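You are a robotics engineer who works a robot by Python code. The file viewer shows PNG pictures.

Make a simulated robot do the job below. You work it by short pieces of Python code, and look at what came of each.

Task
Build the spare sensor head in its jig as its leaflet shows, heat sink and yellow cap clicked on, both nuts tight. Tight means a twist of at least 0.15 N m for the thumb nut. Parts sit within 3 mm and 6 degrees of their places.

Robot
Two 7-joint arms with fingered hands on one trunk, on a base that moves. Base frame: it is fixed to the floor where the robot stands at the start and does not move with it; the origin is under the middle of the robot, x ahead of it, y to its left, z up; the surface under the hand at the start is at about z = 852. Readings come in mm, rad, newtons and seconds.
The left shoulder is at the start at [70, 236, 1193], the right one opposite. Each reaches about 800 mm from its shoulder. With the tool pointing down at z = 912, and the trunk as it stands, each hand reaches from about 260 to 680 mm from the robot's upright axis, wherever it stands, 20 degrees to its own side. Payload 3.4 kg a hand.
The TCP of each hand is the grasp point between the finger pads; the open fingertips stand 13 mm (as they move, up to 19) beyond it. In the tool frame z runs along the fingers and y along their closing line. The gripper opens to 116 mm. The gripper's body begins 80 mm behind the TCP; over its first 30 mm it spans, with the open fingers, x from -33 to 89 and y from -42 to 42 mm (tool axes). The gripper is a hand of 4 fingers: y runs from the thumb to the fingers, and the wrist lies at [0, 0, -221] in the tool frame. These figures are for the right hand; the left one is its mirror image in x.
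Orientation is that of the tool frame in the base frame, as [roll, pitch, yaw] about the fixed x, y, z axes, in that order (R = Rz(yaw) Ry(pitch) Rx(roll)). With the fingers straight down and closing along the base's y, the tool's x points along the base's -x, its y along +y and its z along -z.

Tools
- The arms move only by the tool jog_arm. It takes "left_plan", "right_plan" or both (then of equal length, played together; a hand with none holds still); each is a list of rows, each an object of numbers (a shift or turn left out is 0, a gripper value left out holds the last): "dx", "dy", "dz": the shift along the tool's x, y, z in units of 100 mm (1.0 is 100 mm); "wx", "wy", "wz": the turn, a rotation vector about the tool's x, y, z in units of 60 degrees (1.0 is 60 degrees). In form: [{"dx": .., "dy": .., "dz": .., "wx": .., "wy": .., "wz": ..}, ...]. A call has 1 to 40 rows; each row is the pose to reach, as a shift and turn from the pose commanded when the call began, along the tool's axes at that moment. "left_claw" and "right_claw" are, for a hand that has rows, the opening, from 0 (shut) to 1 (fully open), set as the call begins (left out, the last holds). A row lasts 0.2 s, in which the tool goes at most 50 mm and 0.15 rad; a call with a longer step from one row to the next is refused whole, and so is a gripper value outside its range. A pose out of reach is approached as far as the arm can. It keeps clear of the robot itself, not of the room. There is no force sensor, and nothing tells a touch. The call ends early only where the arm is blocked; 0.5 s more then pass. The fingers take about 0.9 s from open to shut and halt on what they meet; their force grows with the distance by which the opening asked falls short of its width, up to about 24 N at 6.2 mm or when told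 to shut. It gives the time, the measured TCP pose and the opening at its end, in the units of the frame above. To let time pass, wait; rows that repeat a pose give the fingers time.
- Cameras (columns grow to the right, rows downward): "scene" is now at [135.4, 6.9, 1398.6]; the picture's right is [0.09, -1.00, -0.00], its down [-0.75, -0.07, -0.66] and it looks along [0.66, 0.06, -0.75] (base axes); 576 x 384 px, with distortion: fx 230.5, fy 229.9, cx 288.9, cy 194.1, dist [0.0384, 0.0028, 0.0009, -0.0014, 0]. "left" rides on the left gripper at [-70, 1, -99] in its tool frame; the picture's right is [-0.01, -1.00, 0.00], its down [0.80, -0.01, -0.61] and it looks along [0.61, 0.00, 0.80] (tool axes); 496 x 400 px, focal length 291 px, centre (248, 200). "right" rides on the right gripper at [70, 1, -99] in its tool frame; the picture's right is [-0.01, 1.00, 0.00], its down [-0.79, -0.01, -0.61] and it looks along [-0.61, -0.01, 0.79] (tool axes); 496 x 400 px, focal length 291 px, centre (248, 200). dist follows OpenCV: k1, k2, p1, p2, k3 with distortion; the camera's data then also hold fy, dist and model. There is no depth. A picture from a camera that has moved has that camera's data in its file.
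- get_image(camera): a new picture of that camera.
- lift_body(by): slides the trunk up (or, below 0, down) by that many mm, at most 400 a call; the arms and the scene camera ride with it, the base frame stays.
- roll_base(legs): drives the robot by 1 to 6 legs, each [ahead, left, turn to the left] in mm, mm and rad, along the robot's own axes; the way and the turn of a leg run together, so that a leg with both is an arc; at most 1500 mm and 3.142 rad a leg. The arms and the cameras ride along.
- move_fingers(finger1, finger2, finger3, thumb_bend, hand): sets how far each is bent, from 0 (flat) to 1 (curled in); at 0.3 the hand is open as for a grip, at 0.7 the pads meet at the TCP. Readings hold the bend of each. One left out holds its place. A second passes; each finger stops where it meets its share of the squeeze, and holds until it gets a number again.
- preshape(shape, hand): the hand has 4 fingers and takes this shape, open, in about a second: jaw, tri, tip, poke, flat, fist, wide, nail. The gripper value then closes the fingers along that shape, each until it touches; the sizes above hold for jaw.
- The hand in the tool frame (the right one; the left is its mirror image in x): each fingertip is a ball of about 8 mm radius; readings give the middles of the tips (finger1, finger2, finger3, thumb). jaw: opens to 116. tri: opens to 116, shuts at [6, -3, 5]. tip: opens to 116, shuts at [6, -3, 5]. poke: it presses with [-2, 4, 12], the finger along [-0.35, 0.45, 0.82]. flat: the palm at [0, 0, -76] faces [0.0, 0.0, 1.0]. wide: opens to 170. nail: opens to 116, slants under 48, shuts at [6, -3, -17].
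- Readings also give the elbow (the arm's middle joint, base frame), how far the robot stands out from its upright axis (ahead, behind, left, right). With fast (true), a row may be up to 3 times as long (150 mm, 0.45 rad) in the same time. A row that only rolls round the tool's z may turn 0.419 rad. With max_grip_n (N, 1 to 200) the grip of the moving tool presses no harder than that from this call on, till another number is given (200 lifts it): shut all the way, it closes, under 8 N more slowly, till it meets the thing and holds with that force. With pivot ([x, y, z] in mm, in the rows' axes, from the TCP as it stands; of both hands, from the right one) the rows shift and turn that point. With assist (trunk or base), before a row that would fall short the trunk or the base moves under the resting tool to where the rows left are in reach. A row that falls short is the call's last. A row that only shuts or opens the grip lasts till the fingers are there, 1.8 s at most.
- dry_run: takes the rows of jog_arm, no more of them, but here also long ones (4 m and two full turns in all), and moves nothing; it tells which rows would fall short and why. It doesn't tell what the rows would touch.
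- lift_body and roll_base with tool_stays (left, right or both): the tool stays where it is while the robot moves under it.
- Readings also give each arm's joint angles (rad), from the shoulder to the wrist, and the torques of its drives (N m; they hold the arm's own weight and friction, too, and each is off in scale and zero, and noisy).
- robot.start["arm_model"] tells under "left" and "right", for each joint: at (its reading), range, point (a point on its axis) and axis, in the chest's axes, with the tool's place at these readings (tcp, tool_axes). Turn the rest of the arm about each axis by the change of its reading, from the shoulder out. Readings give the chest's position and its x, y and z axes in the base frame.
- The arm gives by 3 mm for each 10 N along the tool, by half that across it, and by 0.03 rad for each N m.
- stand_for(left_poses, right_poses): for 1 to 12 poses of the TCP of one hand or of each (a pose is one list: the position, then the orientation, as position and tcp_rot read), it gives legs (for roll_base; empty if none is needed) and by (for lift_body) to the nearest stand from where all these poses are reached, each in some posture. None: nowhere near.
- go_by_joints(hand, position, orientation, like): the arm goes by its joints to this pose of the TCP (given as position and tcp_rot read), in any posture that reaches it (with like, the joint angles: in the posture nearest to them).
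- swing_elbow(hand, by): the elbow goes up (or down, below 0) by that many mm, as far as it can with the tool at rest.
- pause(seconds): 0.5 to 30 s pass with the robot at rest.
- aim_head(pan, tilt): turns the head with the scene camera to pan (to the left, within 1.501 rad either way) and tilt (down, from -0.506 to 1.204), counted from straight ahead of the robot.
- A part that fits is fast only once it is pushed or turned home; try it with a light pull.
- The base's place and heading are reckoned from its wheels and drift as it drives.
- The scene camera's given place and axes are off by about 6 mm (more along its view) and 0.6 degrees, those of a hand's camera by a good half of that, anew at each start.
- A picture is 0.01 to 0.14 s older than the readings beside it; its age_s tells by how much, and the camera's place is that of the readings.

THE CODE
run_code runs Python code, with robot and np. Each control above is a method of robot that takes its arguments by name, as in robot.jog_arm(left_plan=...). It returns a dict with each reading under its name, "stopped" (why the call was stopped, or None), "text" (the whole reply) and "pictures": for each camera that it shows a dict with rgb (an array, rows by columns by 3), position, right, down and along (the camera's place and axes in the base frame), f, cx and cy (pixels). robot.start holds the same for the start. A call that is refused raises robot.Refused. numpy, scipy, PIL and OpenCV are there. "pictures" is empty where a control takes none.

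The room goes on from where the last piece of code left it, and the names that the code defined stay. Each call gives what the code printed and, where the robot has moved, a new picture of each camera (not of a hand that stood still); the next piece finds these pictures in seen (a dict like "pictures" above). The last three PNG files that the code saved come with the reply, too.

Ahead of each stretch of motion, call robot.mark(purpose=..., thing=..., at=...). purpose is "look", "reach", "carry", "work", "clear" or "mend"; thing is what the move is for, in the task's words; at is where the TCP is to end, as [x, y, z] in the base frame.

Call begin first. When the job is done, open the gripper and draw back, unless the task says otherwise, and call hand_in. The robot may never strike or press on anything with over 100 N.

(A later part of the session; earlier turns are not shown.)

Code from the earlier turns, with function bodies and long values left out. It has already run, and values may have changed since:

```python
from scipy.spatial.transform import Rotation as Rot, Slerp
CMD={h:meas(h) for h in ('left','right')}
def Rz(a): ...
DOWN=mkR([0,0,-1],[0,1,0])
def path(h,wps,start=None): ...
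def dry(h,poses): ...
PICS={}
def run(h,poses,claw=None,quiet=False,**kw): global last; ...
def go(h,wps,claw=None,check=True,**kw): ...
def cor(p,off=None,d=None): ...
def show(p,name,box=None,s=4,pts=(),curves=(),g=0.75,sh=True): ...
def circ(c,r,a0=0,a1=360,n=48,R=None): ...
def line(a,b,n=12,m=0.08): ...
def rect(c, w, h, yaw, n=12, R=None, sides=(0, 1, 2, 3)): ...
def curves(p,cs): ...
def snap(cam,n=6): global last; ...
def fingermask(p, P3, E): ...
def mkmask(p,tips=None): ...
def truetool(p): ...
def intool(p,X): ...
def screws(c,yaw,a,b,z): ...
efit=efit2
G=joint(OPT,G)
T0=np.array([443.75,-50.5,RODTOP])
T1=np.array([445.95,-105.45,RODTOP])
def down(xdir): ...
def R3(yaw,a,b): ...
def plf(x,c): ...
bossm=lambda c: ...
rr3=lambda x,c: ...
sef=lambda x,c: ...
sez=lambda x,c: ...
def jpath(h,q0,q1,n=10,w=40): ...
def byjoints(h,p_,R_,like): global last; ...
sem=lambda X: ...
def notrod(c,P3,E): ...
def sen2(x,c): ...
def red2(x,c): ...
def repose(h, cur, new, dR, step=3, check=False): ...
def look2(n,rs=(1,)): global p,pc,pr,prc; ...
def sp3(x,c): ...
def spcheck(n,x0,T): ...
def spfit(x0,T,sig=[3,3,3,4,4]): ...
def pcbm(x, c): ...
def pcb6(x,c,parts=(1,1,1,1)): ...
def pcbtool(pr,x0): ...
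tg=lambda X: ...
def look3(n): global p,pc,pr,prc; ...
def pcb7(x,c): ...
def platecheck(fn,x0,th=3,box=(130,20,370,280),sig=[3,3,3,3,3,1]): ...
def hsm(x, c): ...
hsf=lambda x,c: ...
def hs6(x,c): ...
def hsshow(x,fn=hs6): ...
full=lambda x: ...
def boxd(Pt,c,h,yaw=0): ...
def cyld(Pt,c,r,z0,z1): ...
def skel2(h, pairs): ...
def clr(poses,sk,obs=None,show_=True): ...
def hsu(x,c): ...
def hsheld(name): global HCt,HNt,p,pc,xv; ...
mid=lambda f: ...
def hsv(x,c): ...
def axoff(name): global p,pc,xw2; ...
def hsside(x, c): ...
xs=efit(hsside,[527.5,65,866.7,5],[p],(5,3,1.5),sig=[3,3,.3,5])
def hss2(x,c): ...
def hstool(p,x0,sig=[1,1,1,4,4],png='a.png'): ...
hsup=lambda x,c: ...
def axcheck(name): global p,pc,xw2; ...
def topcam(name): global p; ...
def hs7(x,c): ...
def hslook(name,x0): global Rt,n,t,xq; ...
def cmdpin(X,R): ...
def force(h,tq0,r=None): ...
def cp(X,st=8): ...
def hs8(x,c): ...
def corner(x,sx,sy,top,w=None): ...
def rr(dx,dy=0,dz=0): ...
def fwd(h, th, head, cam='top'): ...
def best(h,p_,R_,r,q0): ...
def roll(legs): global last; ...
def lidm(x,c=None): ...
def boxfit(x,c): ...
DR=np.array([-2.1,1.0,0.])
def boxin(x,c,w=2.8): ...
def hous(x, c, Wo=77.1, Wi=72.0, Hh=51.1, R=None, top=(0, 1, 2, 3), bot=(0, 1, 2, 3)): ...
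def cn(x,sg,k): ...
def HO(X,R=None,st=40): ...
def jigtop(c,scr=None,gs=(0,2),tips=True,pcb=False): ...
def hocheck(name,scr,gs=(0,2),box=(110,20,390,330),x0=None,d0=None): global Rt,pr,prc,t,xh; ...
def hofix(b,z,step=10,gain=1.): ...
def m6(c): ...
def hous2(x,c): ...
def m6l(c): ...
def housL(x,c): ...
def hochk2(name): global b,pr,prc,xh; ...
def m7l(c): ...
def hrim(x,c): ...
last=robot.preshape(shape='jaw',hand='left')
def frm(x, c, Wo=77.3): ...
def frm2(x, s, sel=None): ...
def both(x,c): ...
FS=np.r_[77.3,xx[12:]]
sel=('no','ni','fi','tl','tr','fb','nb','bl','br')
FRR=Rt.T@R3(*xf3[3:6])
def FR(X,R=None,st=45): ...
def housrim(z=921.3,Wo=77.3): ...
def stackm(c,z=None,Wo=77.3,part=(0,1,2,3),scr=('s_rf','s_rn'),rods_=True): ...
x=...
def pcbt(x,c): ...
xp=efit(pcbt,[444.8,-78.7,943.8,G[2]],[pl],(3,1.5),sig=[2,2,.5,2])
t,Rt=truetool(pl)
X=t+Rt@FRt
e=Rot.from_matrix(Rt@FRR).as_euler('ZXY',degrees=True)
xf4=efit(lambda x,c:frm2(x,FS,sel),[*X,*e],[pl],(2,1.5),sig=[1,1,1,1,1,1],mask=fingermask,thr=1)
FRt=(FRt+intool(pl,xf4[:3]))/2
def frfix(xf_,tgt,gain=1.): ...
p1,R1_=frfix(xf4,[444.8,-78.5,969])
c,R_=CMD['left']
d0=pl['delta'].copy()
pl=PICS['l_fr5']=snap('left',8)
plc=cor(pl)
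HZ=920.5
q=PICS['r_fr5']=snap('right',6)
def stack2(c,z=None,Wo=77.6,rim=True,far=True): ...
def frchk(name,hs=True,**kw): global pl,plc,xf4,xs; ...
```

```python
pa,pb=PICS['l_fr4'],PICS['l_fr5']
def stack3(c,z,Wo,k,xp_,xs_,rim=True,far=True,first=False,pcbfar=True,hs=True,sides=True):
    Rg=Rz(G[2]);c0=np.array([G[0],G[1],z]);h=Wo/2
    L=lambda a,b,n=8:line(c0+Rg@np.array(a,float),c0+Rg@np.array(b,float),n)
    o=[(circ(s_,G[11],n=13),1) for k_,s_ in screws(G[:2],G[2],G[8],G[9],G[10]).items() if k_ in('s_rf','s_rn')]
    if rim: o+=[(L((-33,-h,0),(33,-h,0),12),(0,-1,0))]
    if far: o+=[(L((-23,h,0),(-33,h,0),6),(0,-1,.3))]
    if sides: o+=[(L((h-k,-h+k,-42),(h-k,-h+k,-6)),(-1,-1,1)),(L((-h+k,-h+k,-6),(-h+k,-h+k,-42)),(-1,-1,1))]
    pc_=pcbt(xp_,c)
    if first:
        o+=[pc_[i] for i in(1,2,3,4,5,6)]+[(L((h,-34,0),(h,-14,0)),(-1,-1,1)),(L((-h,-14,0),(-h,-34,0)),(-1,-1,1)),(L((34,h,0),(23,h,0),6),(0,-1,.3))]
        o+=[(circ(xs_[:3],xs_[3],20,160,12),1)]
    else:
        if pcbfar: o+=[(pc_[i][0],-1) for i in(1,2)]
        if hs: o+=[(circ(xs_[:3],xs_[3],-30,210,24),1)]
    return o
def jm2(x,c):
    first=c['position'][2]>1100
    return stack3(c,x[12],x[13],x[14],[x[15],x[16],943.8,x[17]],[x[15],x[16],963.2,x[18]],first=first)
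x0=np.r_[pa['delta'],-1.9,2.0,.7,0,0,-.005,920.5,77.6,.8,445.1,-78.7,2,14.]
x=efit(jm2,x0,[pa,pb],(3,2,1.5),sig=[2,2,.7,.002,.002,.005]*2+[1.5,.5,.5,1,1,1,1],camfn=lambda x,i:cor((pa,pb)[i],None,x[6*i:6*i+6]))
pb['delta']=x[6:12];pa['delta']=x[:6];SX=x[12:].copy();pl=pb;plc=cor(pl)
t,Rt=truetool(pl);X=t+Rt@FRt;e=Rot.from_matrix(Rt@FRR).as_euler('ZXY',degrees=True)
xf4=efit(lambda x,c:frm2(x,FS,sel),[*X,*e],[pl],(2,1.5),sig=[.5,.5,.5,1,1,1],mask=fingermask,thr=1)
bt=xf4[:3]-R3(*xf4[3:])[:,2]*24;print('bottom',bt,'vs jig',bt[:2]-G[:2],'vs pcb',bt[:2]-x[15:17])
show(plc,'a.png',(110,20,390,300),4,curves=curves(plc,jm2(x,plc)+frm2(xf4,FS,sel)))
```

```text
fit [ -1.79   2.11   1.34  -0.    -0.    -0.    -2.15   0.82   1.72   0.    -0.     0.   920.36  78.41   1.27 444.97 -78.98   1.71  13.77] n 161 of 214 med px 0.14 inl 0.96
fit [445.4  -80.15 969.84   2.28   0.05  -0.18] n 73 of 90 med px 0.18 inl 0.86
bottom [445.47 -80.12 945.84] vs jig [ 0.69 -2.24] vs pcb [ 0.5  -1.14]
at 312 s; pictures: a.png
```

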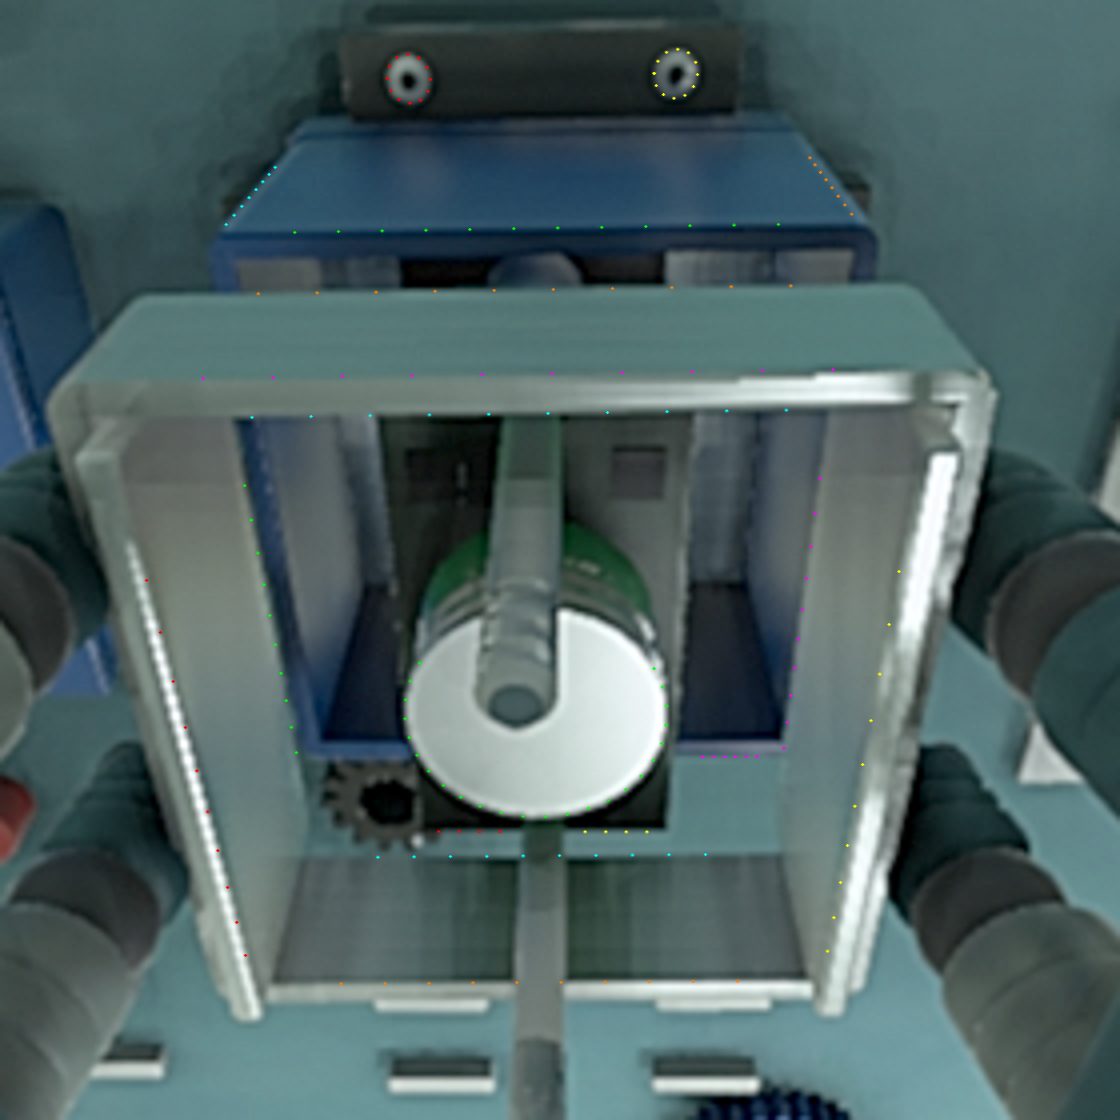

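```python
FS=FS*78.1/77.3
t,Rt=truetool(pl);FRt=np.array([-70,1,-99])+(FRt-np.array([-70,1,-99]))*78.1/77.3
X=t+Rt@FRt;xf4=efit(lambda x,c:frm2(x,FS,sel),[*X,*xf4[3:]],[pl],(2,1.5),sig=[1,1,1,1,1,1],mask=fingermask,thr=1);FRt=intool(pl,xf4[:3]);print(FRt,xf4)
tq0=np.array(last['left_joint torques'])
c,R_=CMD['left']
go('left',[(c+[-.6,.7,-2],R_,3),(c+[-.6,.8,-9],R_,3),(c+[-.6,1.3,-19],R_,4)])
force('left',tq0)
def frchk(name,**kw):
    global pl,plc,xf4
    if name:
        d0=pl['delta'].copy();pl=PICS['l_'+name]=snap('left',8);pl['key']='L';mkmask(pl);pl['delta']=d0
    fn=lambda c:stack3(c,SX[0],SX[1],SX[2],[SX[3],SX[4],943.8,SX[5]],[SX[3],SX[4],963.2,SX[6]],**kw)
    pl['delta']=efit(lambda x,c:fn(c),pl['delta'],[pl],(4,2,1.5),sig=(2,2,.7,.002,.002,.004),camfn=lambda x,i:cor(pl,None,x));plc=cor(pl)
    t,Rt=truetool(pl);X=t+Rt@FRt;e=Rot.from_matrix(Rt@FRR).as_euler('ZXY',degrees=True)
    s2=('no','ni','fi','tl','tr','nb')
    xf4=efit(lambda x,c:frm2(x,FS,s2),[*X,*e],[pl],(2,1.5),sig=[.4,.4,.4,1,.5,.5],mask=fingermask,thr=1)
    bt=xf4[:3]-R3(*xf4[3:])[:,2]*24;print('in tool',intool(pl,xf4[:3]),'bottom err vs jig',bt[:2]-G[:2],'yaw',xf4[3]-G[2],'top z',xf4[2])
    show(plc,'a.png',(110,20,390,300),4,curves=curves(plc,fn(plc)+frm2(xf4,FS,sel)))
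frchk('fr6',far=False,pcbfar=False,rim=False)
q=PICS['r_fr6']=snap('right',6);show(q,'b.png',(100,170,200,330),6)
```

```text
fit [445.41 -79.39 968.89   2.27   0.07  -0.18] n 72 of 90 med px 0.19 inl 0.86
[ 0.26  1.04 -6.64] [445.41 -79.39 968.89   2.27   0.07  -0.18]
t=313.4 left pos [446.  -78.2 941.9] d_cmd [-2.12  1.35  1.86] rot err(deg) [-0.24 -0.35 -0.35] w=70.7 stopped=None
force by the hand [-0.3 -0.1 -1.1] res [-0.64  0.05  0.46  0.23 -0.16 -0.13 -0.02]
fit [-2.85  0.72  1.78 -0.   -0.   -0.  ] n 60 of 66 med px 0.25 inl 0.9
fit [445.54 -77.72 949.43   2.22  -0.21  -0.21] n 44 of 60 med px 0.11 inl 0.93
in tool [ 0.12  0.99 -6.91] bottom err vs jig [0.86 0.08] yaw -0.16286297712267173 top z 949.4298535157335
at 313 s; pictures: scene, left, a.png, b.png
```

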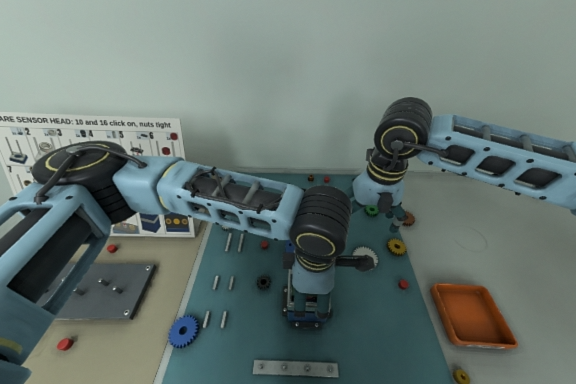

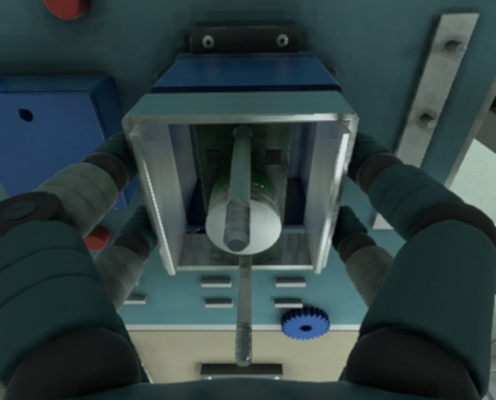

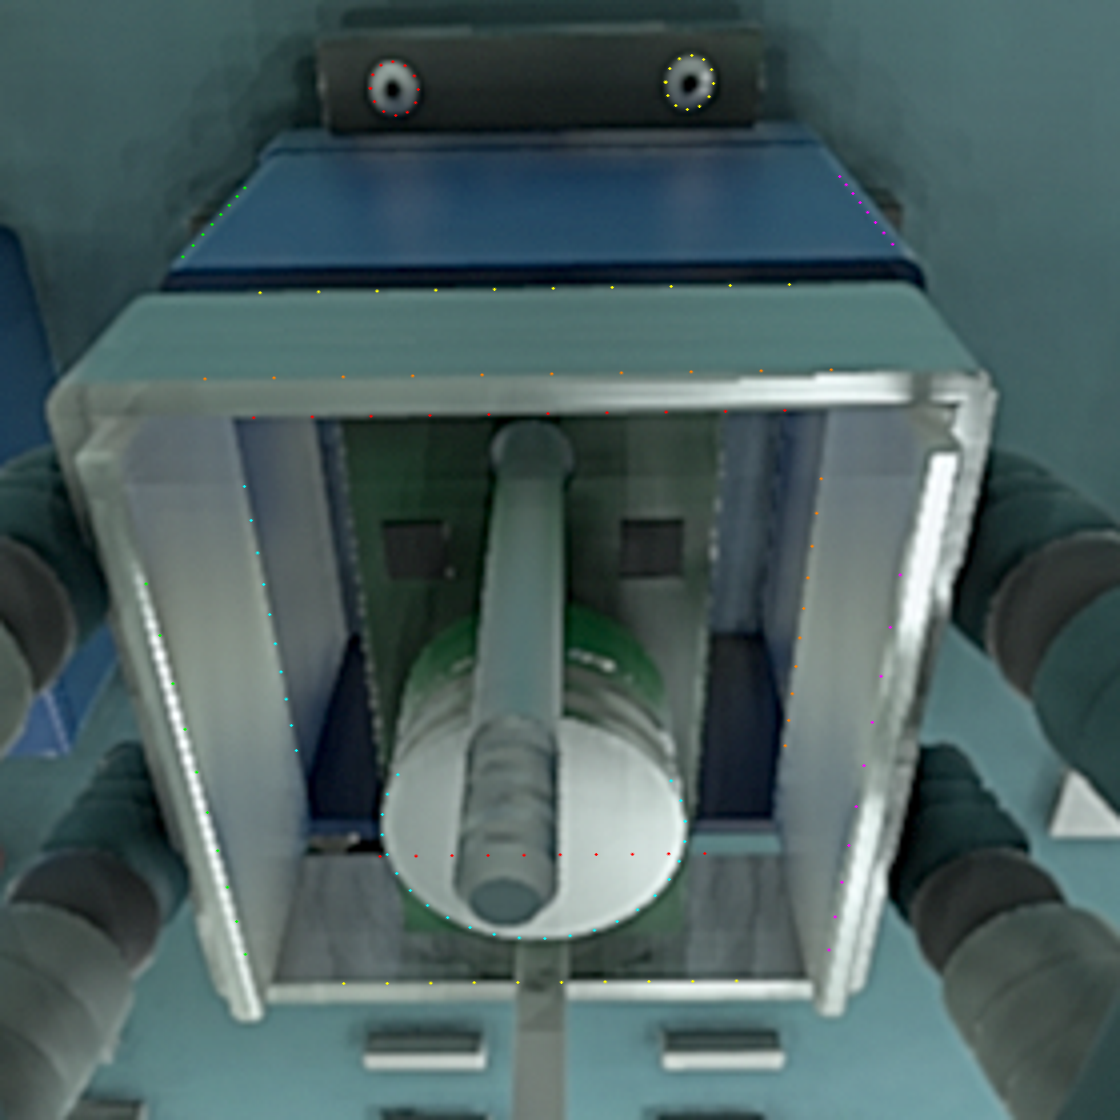

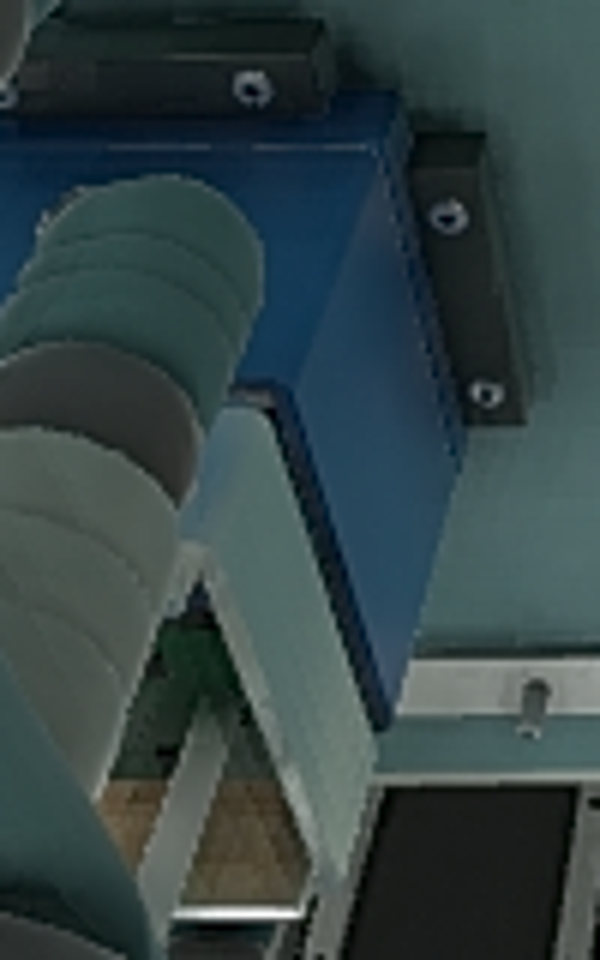

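```python
frchk(None,far=False,pcbfar=False,rim=True)
bt=xf4[:3]-R3(*xf4[3:])[:,2]*24;e_=np.clip(bt[:2]-G[:2],-1,1)
c,R_=CMD['left'];tq0=np.array(last['left_joint torques'])
d_=np.r_[-e_*[1.05,.7],0]
go('left',[(c+d_+[0,0,-1],R_,2.5),(c+d_+[0,0,-8.5],R_,2.5)])
force('left',tq0)
frchk('fr7',far=False,pcbfar=False,rim=False)
q=PICS['r_fr7']=snap('right',6);show(q,'b.png',(100,170,200,330),6)
```

```text
fit [-2.79  0.76  1.79 -0.   -0.   -0.  ] n 71 of 78 med px 0.17 inl 0.93
fit [445.53 -77.71 949.42   2.28  -0.23  -0.21] n 44 of 60 med px 0.11 inl 0.93
in tool [ 0.12  0.99 -6.91] bottom err vs jig [0.85 0.08] yaw -0.10577632265600512 top z 949.4168739878477
t=314.5 left pos [445.5 -78.7 936. ] d_cmd [-1.73  0.9   4.46] rot err(deg) [-0.24 -0.35 -0.35] w=70.6 stopped=None
force by the hand [-0.3 -1.6 -3.5] res [-0.1  -0.6   0.02 -0.43  0.   -0.19 -0.06]
fit [-1.93  0.16  1.81  0.   -0.   -0.  ] n 60 of 66 med px 0.24 inl 0.77
fit [445.6  -78.28 943.2    2.39   0.56  -0.16] n 42 of 60 med px 0.17 inl 0.81
in tool [ 0.28  1.14 -6.56] bottom err vs jig [ 0.88 -0.16] yaw 0.00420368518938341 top z 943.201703386386
at 314 s; pictures: scene, left, a.png, b.png
```

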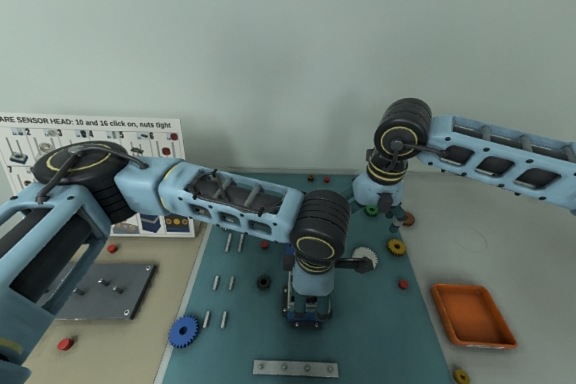

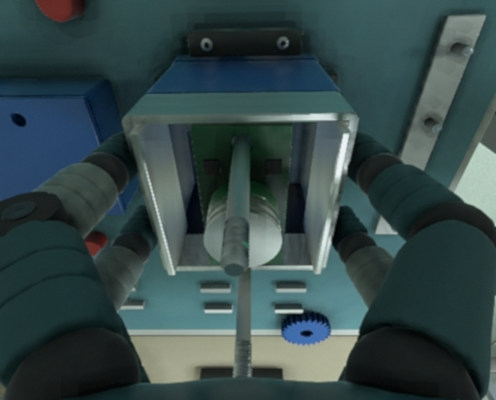

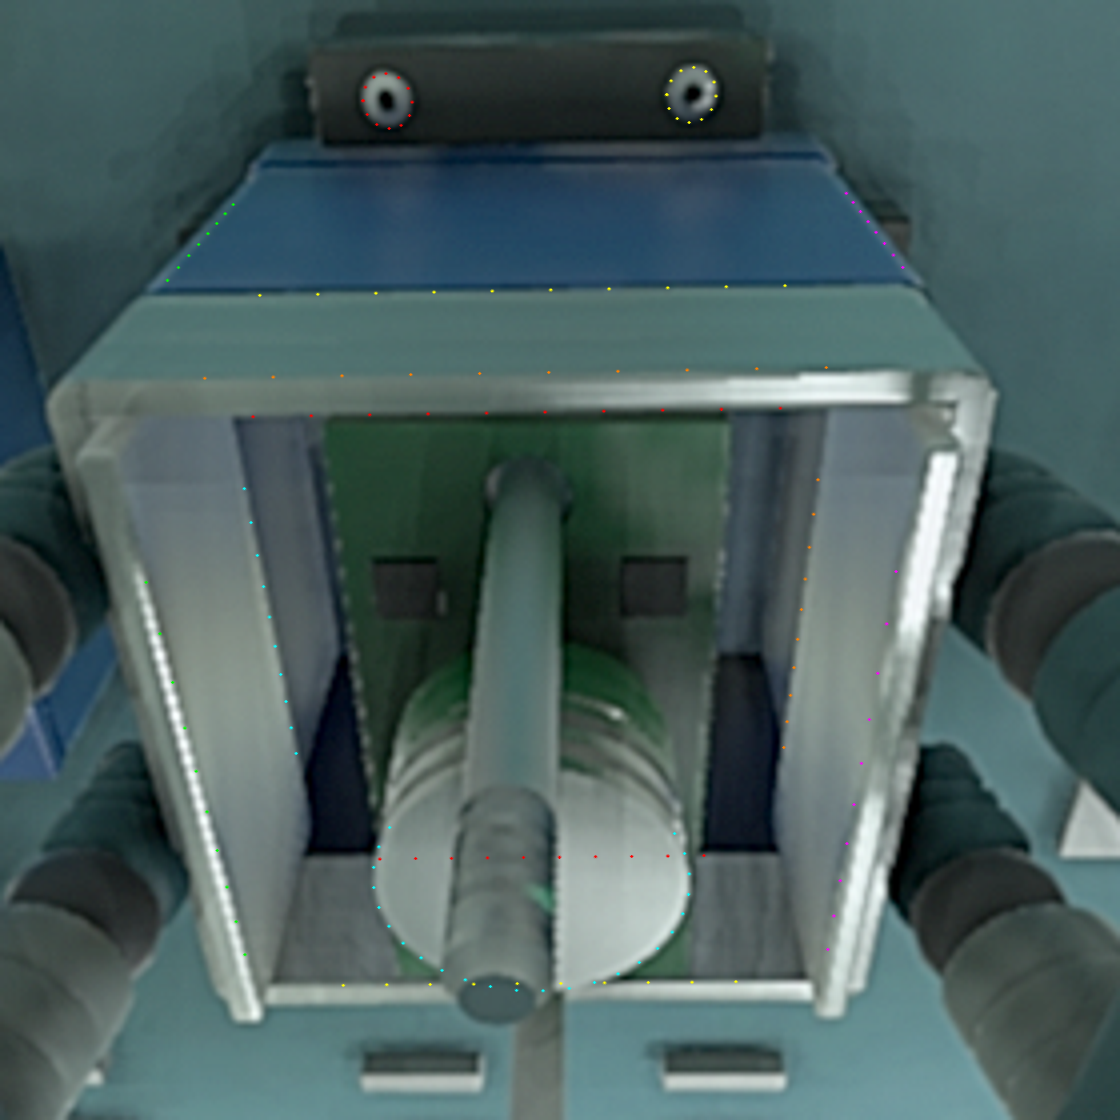

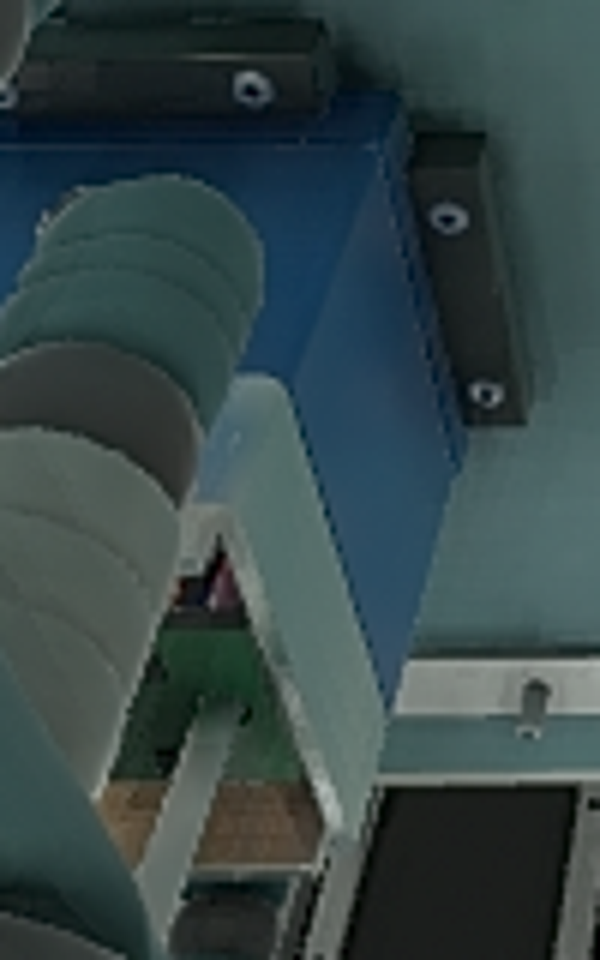

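```python
c,R_=CMD['left']
robot.mark(purpose='clear',thing='metal frame',at=[490,130,1020])
ps=[(c,R_)]*2+path('left',[(c+[0,0,45],R_,22),(np.array([447,0,1005.]),R_,42),(np.array([490,130,1020.]),R_,45)])
print(dry('left',ps).split('\n')[0])
run('left',ps,claw=0.9)
RL=down(1.9);XLc=np.array([564.35,-60.7,0])-DR
robot.mark(purpose='reach',thing='blue lid',at=[566,-62,877])
go('right',[(XLc+[0,-25,968],RL,40),(XLc+[0,0,935],RL,25)],claw=0.83)
pr=PICS['r_li1']=snap('right',6);pr['key']='R';mkmask(pr);pr['delta']=np.r_[DR+[0,0,2.5],0,0,0];prc=cor(pr)
show(prc,'a.png',None,2,curves=curves(prc,lidm([564.35,-60.7,1.9,78,34.6])))
```

```text
every row is in reach
t=319.0 left pos [ 487.5  131.9 1021.8] d_cmd [-2.5  1.9  1.8] rot err(deg) [-0.29 -0.3   0.06] w=105.3 stopped=None
t=320.6 right pos [568.4 -62.1 936.3] d_cmd [ 1.95 -0.4   1.3 ] rot err(deg) [-0.32 -0.01 -0.07] w=95.5 stopped=None
at 321 s; pictures: scene, right, left, a.png
```

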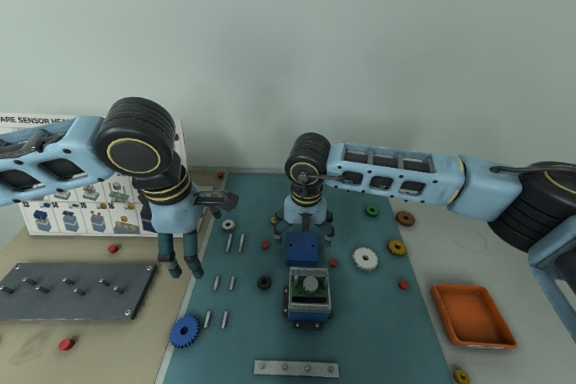

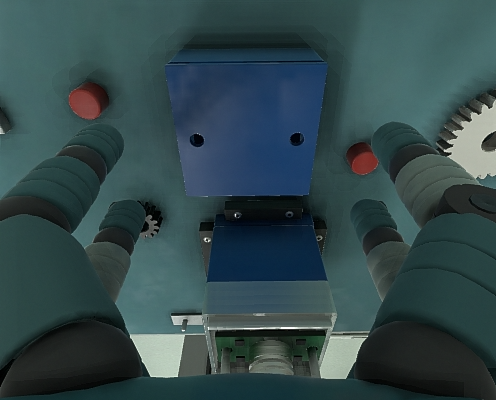

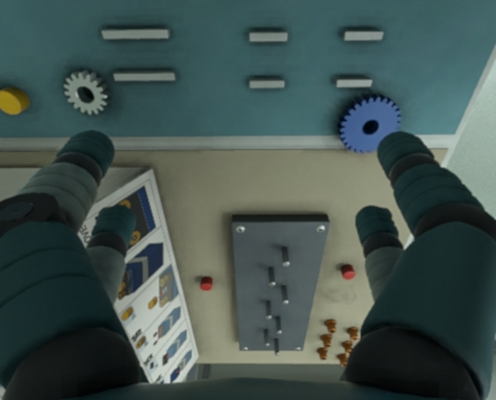

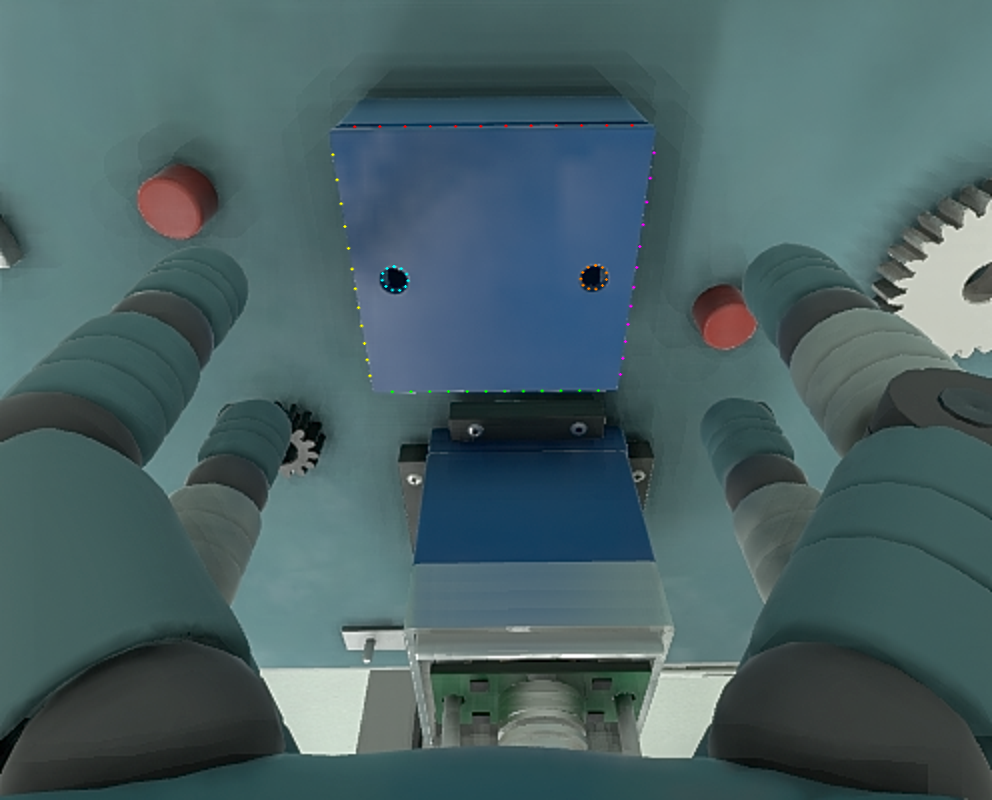

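```python
def scrm(keys): return [(circ(s_,G[11],n=13),1) for k_,s_ in screws(G[:2],G[2],G[8],G[9],G[10]).items() if k_ in keys]
def farface(z1,z2,Wo=78.1):
    Rg=Rz(G[2]);c0=np.array([G[0],G[1],0]);h=Wo/2
    L=lambda a,b,n=10:line(c0+Rg@np.array(a,float),c0+Rg@np.array(b,float),n)
    return [(L((h,-33,z1),(h,33,z1)),0),(L((h,-33,z2),(h,33,z2)),0)]
pr['delta']=efit(lambda x,c:scrm(('s_fl','s_fr','s_lf')),pr['delta'],[pr],(4,2,1.5),sig=(1.5,1.5,.8,.002,.002,.003),camfn=lambda x,i:cor(pr,None,x));prc=cor(pr)
zz=efit(lambda x,c:farface(*x),[920.8,942.8],[pr],(3,1.5))
def lid2(x,c,Wl=78.,far=True,Hl=34.6,sp=27.55,rh=3.6):
    R_=R3(x[3],x[4],x[5]);c0=np.array(x[:3]);rs=rect(c0,Wl,Wl,0,14,R_)
    o=[(rs[i],(-.5,-.5,1)) for i in(1,2,3)]+[(circ(c0+R_@[0,s_*sp,0],rh,0,360,14,R_),-1) for s_ in(1,-1)]
    if far: o+=[(rs[0],(0,-1,0))]
    return o
xl=efit(lambda x,c:lid2(x,c,x[6],sp=x[7],rh=x[8]),[564.35,-60.7,887.2,1.9,0,0,78,27.55,3.6],[pr],(3,1.5),sig=[3,3,3,2,.1,.1,1,.05,.3])
show(prc,'a.png',(150,30,350,380),3,curves=curves(prc,scrm(('s_fl','s_fr','s_lf'))+farface(*zz)+lid2(xl,prc,xl[6])+[(rect([xl[0],xl[1],852.6],78,78,xl[3],14)[0],0)]))
show(prc,'b.png',(160,40,340,160),6)
t,Rt=truetool(pr);print(t,Rot.from_matrix(Rt@RL.T).as_rotvec()*57.3)
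```

```text
fit [-0.83  0.45  2.44 -0.   -0.   -0.  ] n 39 of 39 med px 0.28 inl 0.79
fit [920.12 942.35] n 19 of 20 med px 0.13 inl 1.0
fit [565.82 -61.17 888.37   2.08  -0.01  -0.06  76.92  27.56   3.84] n 81 of 84 med px 0.09 inl 0.99
[567.16 -61.67 937.35] [-0.24  0.08  0.15]
at 321 s; pictures: a.png, b.png
```

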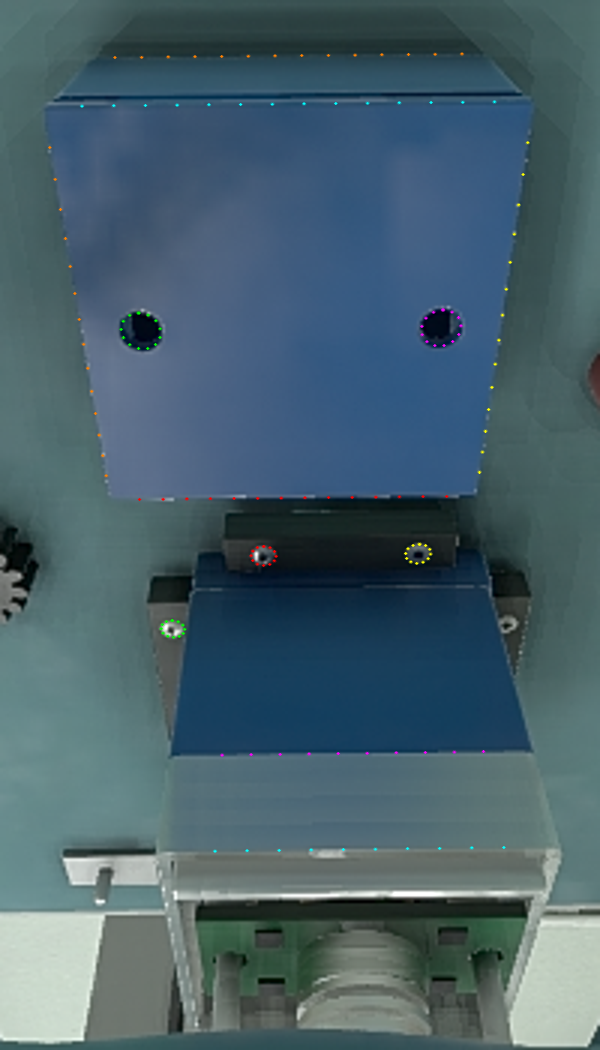

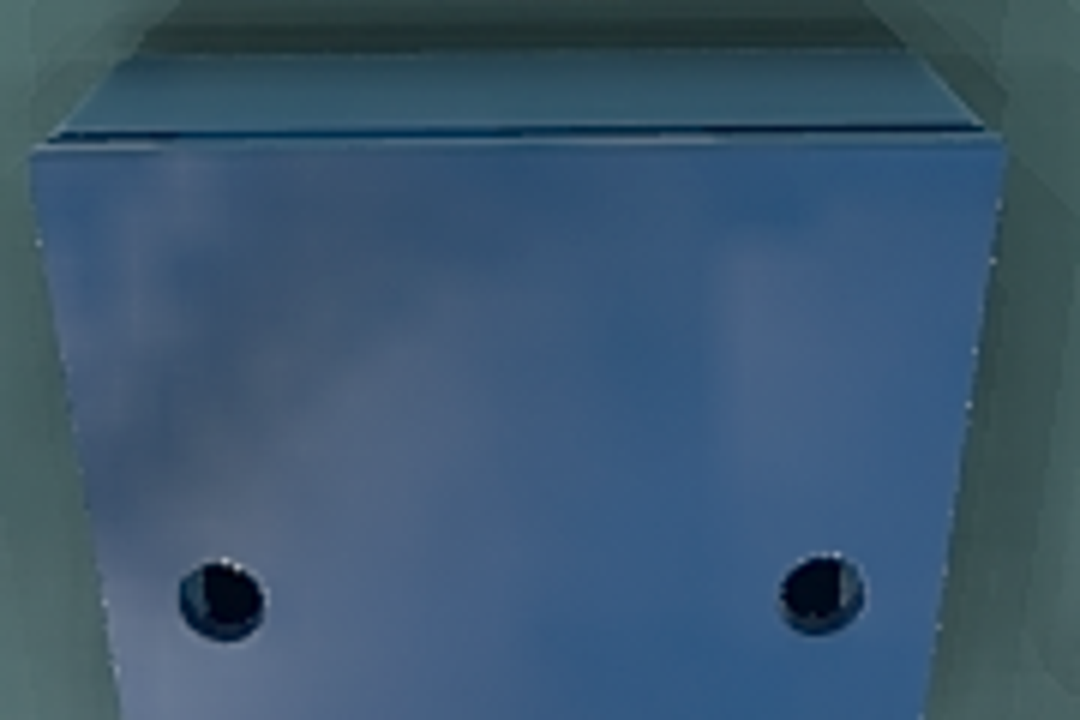

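```python
c,R_=CMD['right'];p1=c+(np.array([xl[0],xl[1],877.5])-t)
go('right',[(p1+[0,0,20],R_,20),(p1,R_,12)])
pr=PICS['r_li2']=snap('right',6);pr['key']='R';mkmask(pr);pr['delta']=PICS['r_li1']['delta'].copy();prc=cor(pr)
xl2=efit(lambda x,c:lid2(x,c,x[6],sp=x[7],rh=x[8]),xl,[pr],(8,4,1.5),sig=[3,3,3,2,.1,.1,1,.05,.3],mask=fingermask)
LIt=intool(pr,xl2[:3]);print(LIt)
if np.abs(LIt[:2]).max()<2.5:
    run('right',[CMD['right']]*3,claw=0.55,max_grip_n=16);print(last['right_fingertips'])
    robot.mark(purpose='carry',thing='blue lid',at=[447,-79,967])
    c,R_=CMD['right']
    go('right',[(c+[0,0,16],R_,8),(c+[0,0,75],R_,30)])
    pr=PICS['r_li3']=snap('right',6);pr['key']='R';mkmask(pr);pr['delta']=PICS['r_li1']['delta'].copy();prc=cor(pr)
    t,Rt=truetool(pr)
    xl3=efit(lambda x,c:lid2(x,c,xl2[6],sp=27.55,rh=xl2[8]),[*(t+Rt@LIt),xl2[3],0,0],[pr],(8,4,1.5),sig=[3,3,3,2,2,2],mask=fingermask)
    LIt=intool(pr,xl3[:3]);LIR=Rt.T@R3(*xl3[3:6]);print(LIt,LIR)
    show(prc,'a.png',(110,70,390,330),4,curves=curves(prc,lid2(xl3,prc,xl2[6],rh=xl2[8])))
```

```text
t=321.9 right pos [564.9 -62.  876.1] d_cmd [-0.2  -0.8   0.95] rot err(deg) [-0.21 -0.01 -0.01] w=95.5 stopped=None
fit [565.34 -61.47 888.4    1.93  -0.03  -0.08  77.1   27.56   3.94] n 78 of 84 med px 0.13 inl 0.91
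[  1.4   -0.35 -10.85]
t=323.3 right pos [564.9 -62.1 875.8] d_cmd [-0.2  -0.9   0.65] rot err(deg) [-0.21 -0.01 -0.01] w=70.3 stopped=None
[[18.4, 44.9, 4.2], [-19.2, 45.0, 4.9], [-19.2, -44.1, 4.7], [18.5, -43.0, 3.4]]
t=324.7 right pos [567.6 -61.9 951. ] d_cmd [ 2.5  -0.7   0.85] rot err(deg) [-0.21 -0.01 -0.07] w=70.3 stopped=None
fit [567.75 -61.03 963.77   1.53   0.2   -0.51] n 54 of 84 med px 0.19 inl 0.85
[  1.07   0.68 -11.39] [[ 1.    0.01 -0.01]
 [ 0.01 -1.    0.01]
 [-0.01 -0.01 -1.  ]]
at 325 s; pictures: scene, right, a.png
```

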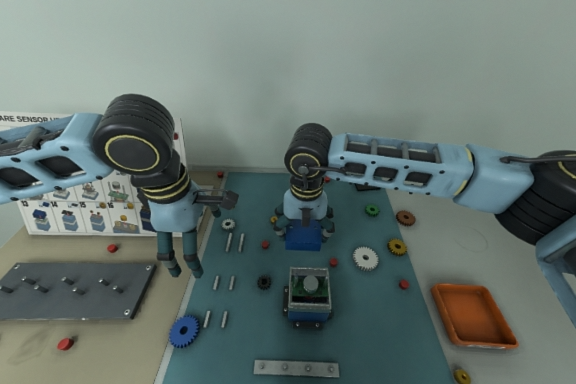

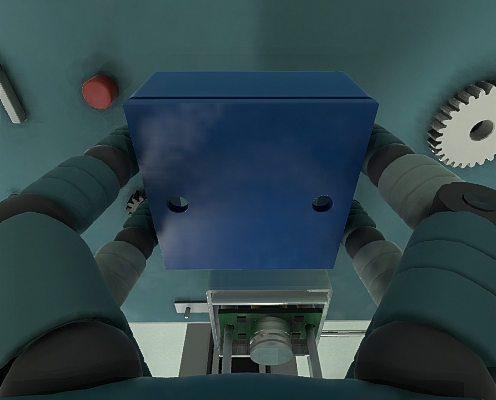

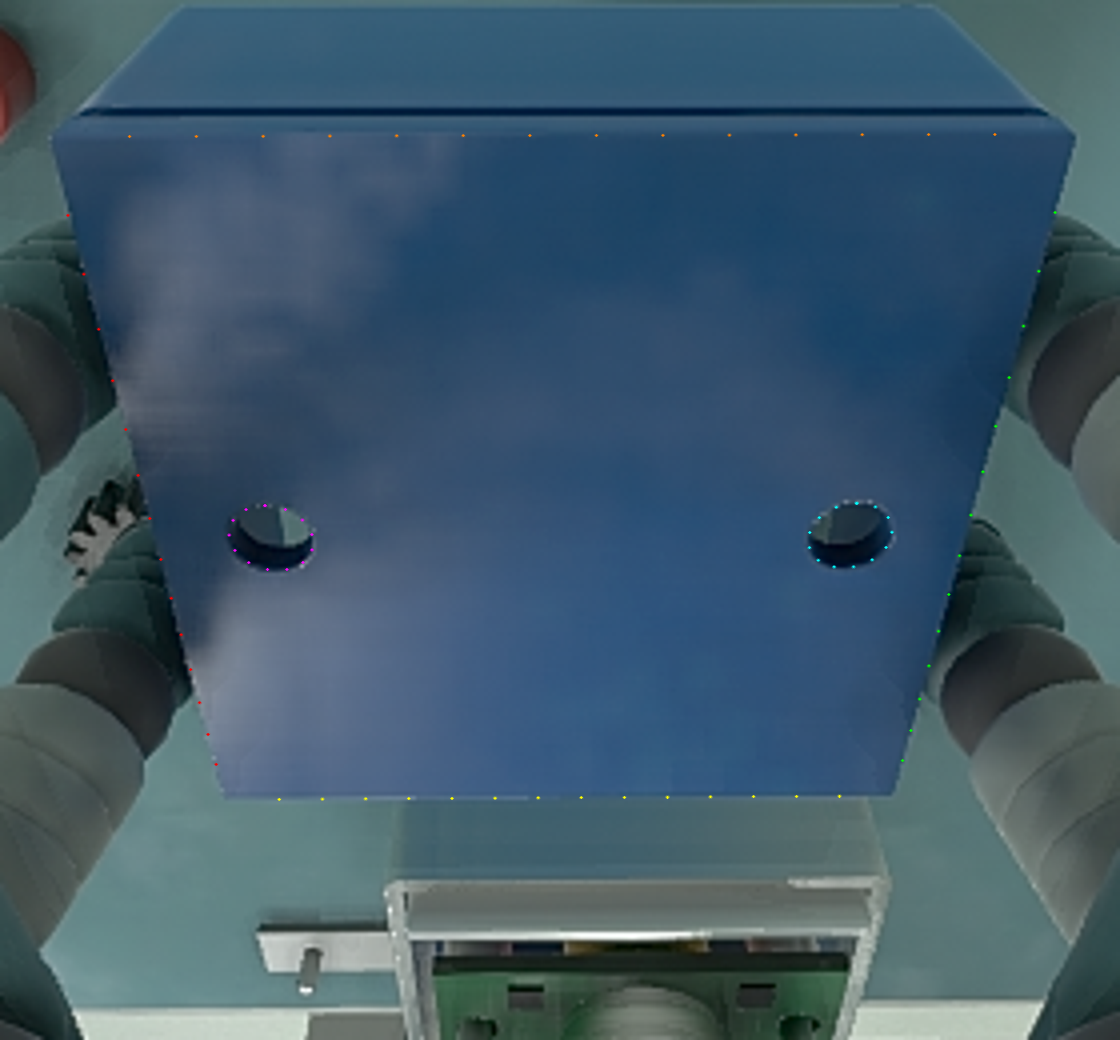

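```python
def lid3(x,c,Wl=77.0,rh=3.9,bot=True):
    R_=R3(x[3],x[4],x[5]);c0=np.array(x[:3]);rs=rect(c0,Wl,Wl,0,14,R_);h=Wl/2
    L=lambda a,b,n=8:line(c0+R_@np.array(a,float),c0+R_@np.array(b,float),n)
    o=[(rs[2],(-.5,-.5,1)),(rs[0],(0,-1,0)),(L((37,h,0),(30,h,0),5),(-.5,-.5,1)),(L((30,-h,0),(37,-h,0),5),(-.5,-.5,1)),(L((-26,h,0),(-37,h,0),5),(-.5,-.5,1)),(L((-37,-h,0),(-26,-h,0),5),(-.5,-.5,1)),
       (L((20,h,0),(-20,h,0),8),(-.5,-.5,1)),(L((-20,-h,0),(20,-h,0),8),(-.5,-.5,1))]
    o+=[(circ(c0+R_@[0,s_*27.55,0],rh,100,260,8,R_),-1) for s_ in(1,-1)]
    if bot: o+=[(L((39,-33,-35.8),(39,33,-35.8),10),(-.5,-.5,1))]
    return o
xl3=efit(lambda x,c:lid3(x,c),xl3,[pr],(2,1.5),sig=[3,3,3,2,2,2],thr=2)
LIt=intool(pr,xl3[:3]);LIR=Rt.T@R3(*xl3[3:6]);print(LIt,Rot.from_matrix(LIR@DOWN.T).as_rotvec()*57.3)
show(prc,'b.png',(110,60,390,290),4,curves=curves(prc,lid3(xl3,prc)))
RLp=Rz(G[2])@LIR.T
RC=(np.array(T0)+np.array(T1))/2;print(RC,np.degrees(np.arctan2(-(T0[0]-T1[0]),T0[1]-T1[1])))
def LI(X,R=None,st=40):
    R=RLp if R is None else R;return (np.array(X,float)-DR-R@LIt-[1.5,0,2.0],R,st,.12)
c,R_=CMD['right']
go('right',[LI([560,-62,1030],st=35),LI([520,-70,1050],st=40),LI([RC[0],RC[1],1046],st=30)])
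d0=pr['delta'].copy()
pr=PICS['r_li4']=snap('right',6);pr['key']='R';mkmask(pr);pr['delta']=d0;prc=cor(pr)
show(prc,'a.png',(140,0,360,120),5,curves=curves(prc,scrm(('s_fl','s_fr','s_lf','s_rf'))+farface(920.2,942.5)))
```

```text
fit [567.76 -61.06 963.86   1.41   0.3   -0.36] n 87 of 90 med px 0.15 inl 0.91
[  1.08   0.71 -11.48] [  -0.61    0.69 -179.44]
[444.85 -77.97 997.3 ] 2.292692087025591
t=326.7 right pos [ 446.7  -77.8 1033.7] d_cmd [2.43 0.62 1.18] rot err(deg) [-0.23  0.06 -0.37] w=70.1 stopped=None
at 327 s; pictures: scene, right, b.png, a.png
```

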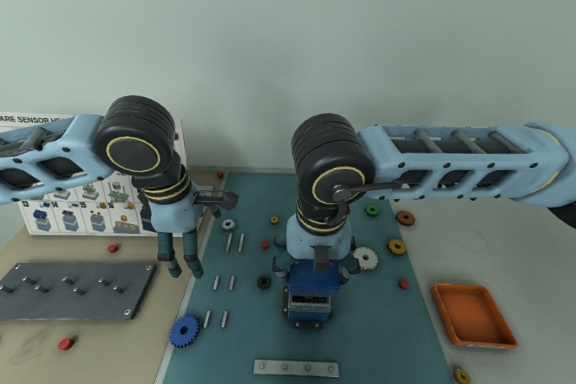

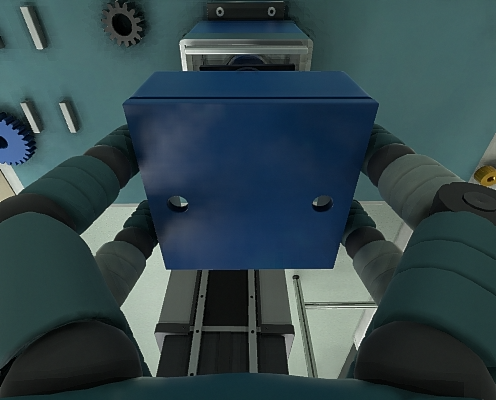

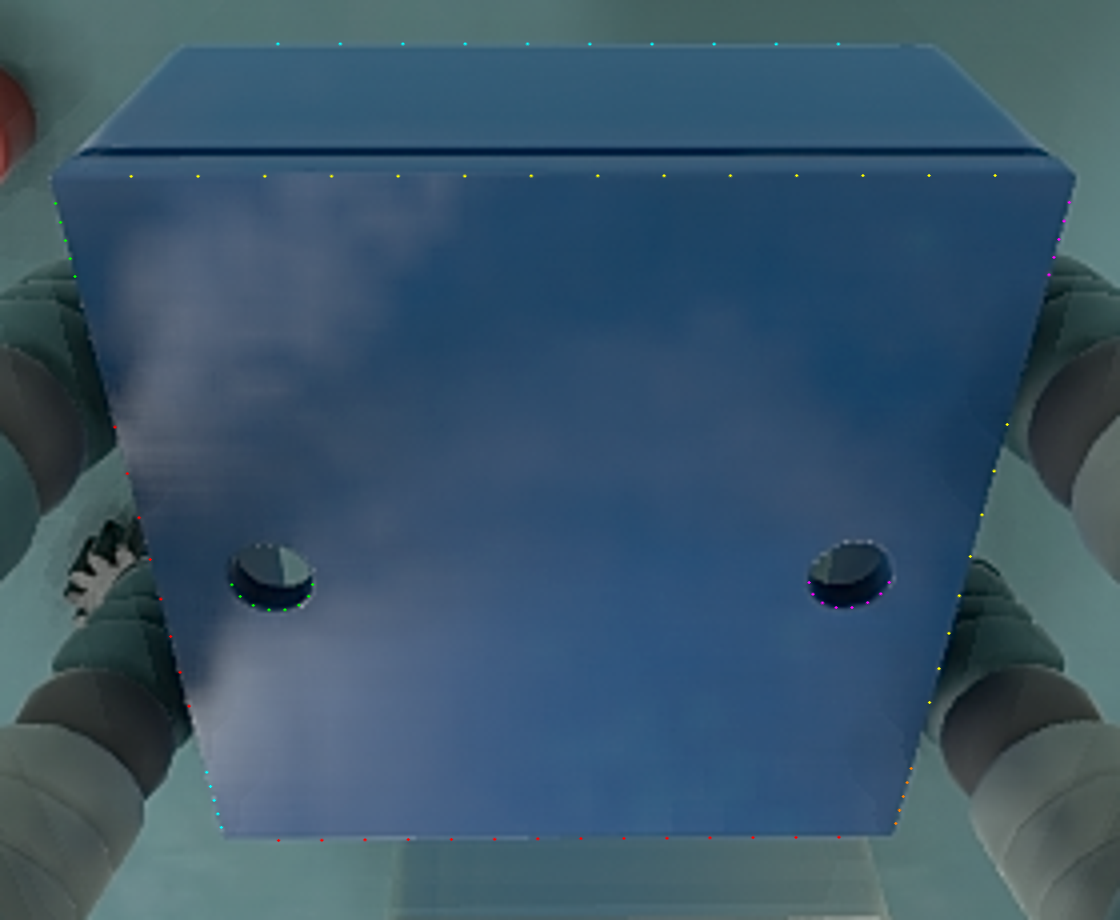

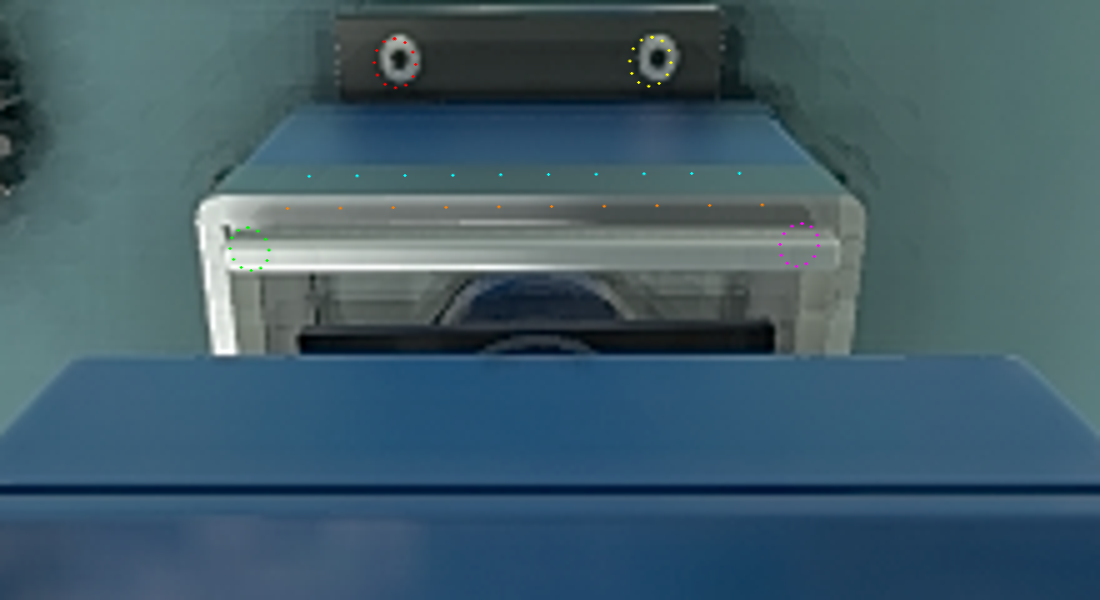

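```python
def frtop(f,top=True,sides=True,seam=True,ylim=20):
    Rg=Rz(f[3]);c0=np.array(f[:3]);h=39.05
    L=lambda a,b,n=10:line(c0+Rg@np.array(a,float),c0+Rg@np.array(b,float),n);o=[]
    if top: o+=[(L((h,-33,0),(h,33,0)),1)]
    if seam: o+=[(L((h,-33,-21.9),(h,33,-21.9)),(1,0,-1))]
    if sides: o+=[(L((35,h,0),(ylim,h,0),6),(1,0,0)),(L((ylim,-h,0),(35,-h,0),6),(1,0,0))]
    return o
XFR=np.array([445.6,-78.2,942.8,G[2]])
def lichk(name,fr=None,**kw):
    global pr,prc,xl3,XFR
    if name:
        d0=pr['delta'].copy();pr=PICS['r_'+name]=snap('right',6);pr['key']='R';mkmask(pr);pr['delta']=d0
    fn=lambda x,c:scrm(('s_fl','s_fr'))+frtop(x[6:],**kw)
    x=efit(fn,np.r_[pr['delta'],XFR],[pr],(4,2,1.5),sig=(2,2,.7,.002,.002,.004,*(fr or(.1,.1,.1,.1))),camfn=lambda x,i:cor(pr,None,x[:6]));pr['delta']=x[:6];prc=cor(pr)
    if fr: XFR=x[6:].copy()
    t,Rt=truetool(pr);e=Rot.from_matrix(Rt@LIR).as_euler('ZXY',degrees=True)
    xl3=efit(lambda x,c:lid3(x,c),[*(t+Rt@LIt),*e],[pr],(2,1.5),sig=[.5,.5,.5,1,.5,.5],thr=2)
    print('in tool',intool(pr,xl3[:3]),'holes vs rods',xl3[:2]-RC[:2],'skirt vs frame',(xl3[:3]-R3(*xl3[3:])[:,2]*35)[:2]-XFR[:2],'yaw',xl3[3]-G[2],'top',xl3[2])
    show(prc,'a.png',(110,0,390,280),4,curves=curves(prc,fn(x,prc)+lid3(xl3,prc)))
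lichk(None,fr=(.5,.4,.3,.3),ylim=14)
```

```text
fit [ -1.76   1.11   1.7    0.    -0.     0.   445.55 -77.79 942.97   2.27] n 54 of 58 med px 0.13 inl 0.93
fit [ 445.3   -78.51 1046.43    2.15    0.05    0.35] n 86 of 90 med px 0.23 inl 0.93
in tool [  1.25   0.78 -11.45] holes vs rods [ 0.45 -0.53] skirt vs frame [-0.47 -0.69] yaw -0.23624017324147317 top 1046.4287408097507
at 327 s; pictures: a.png
```

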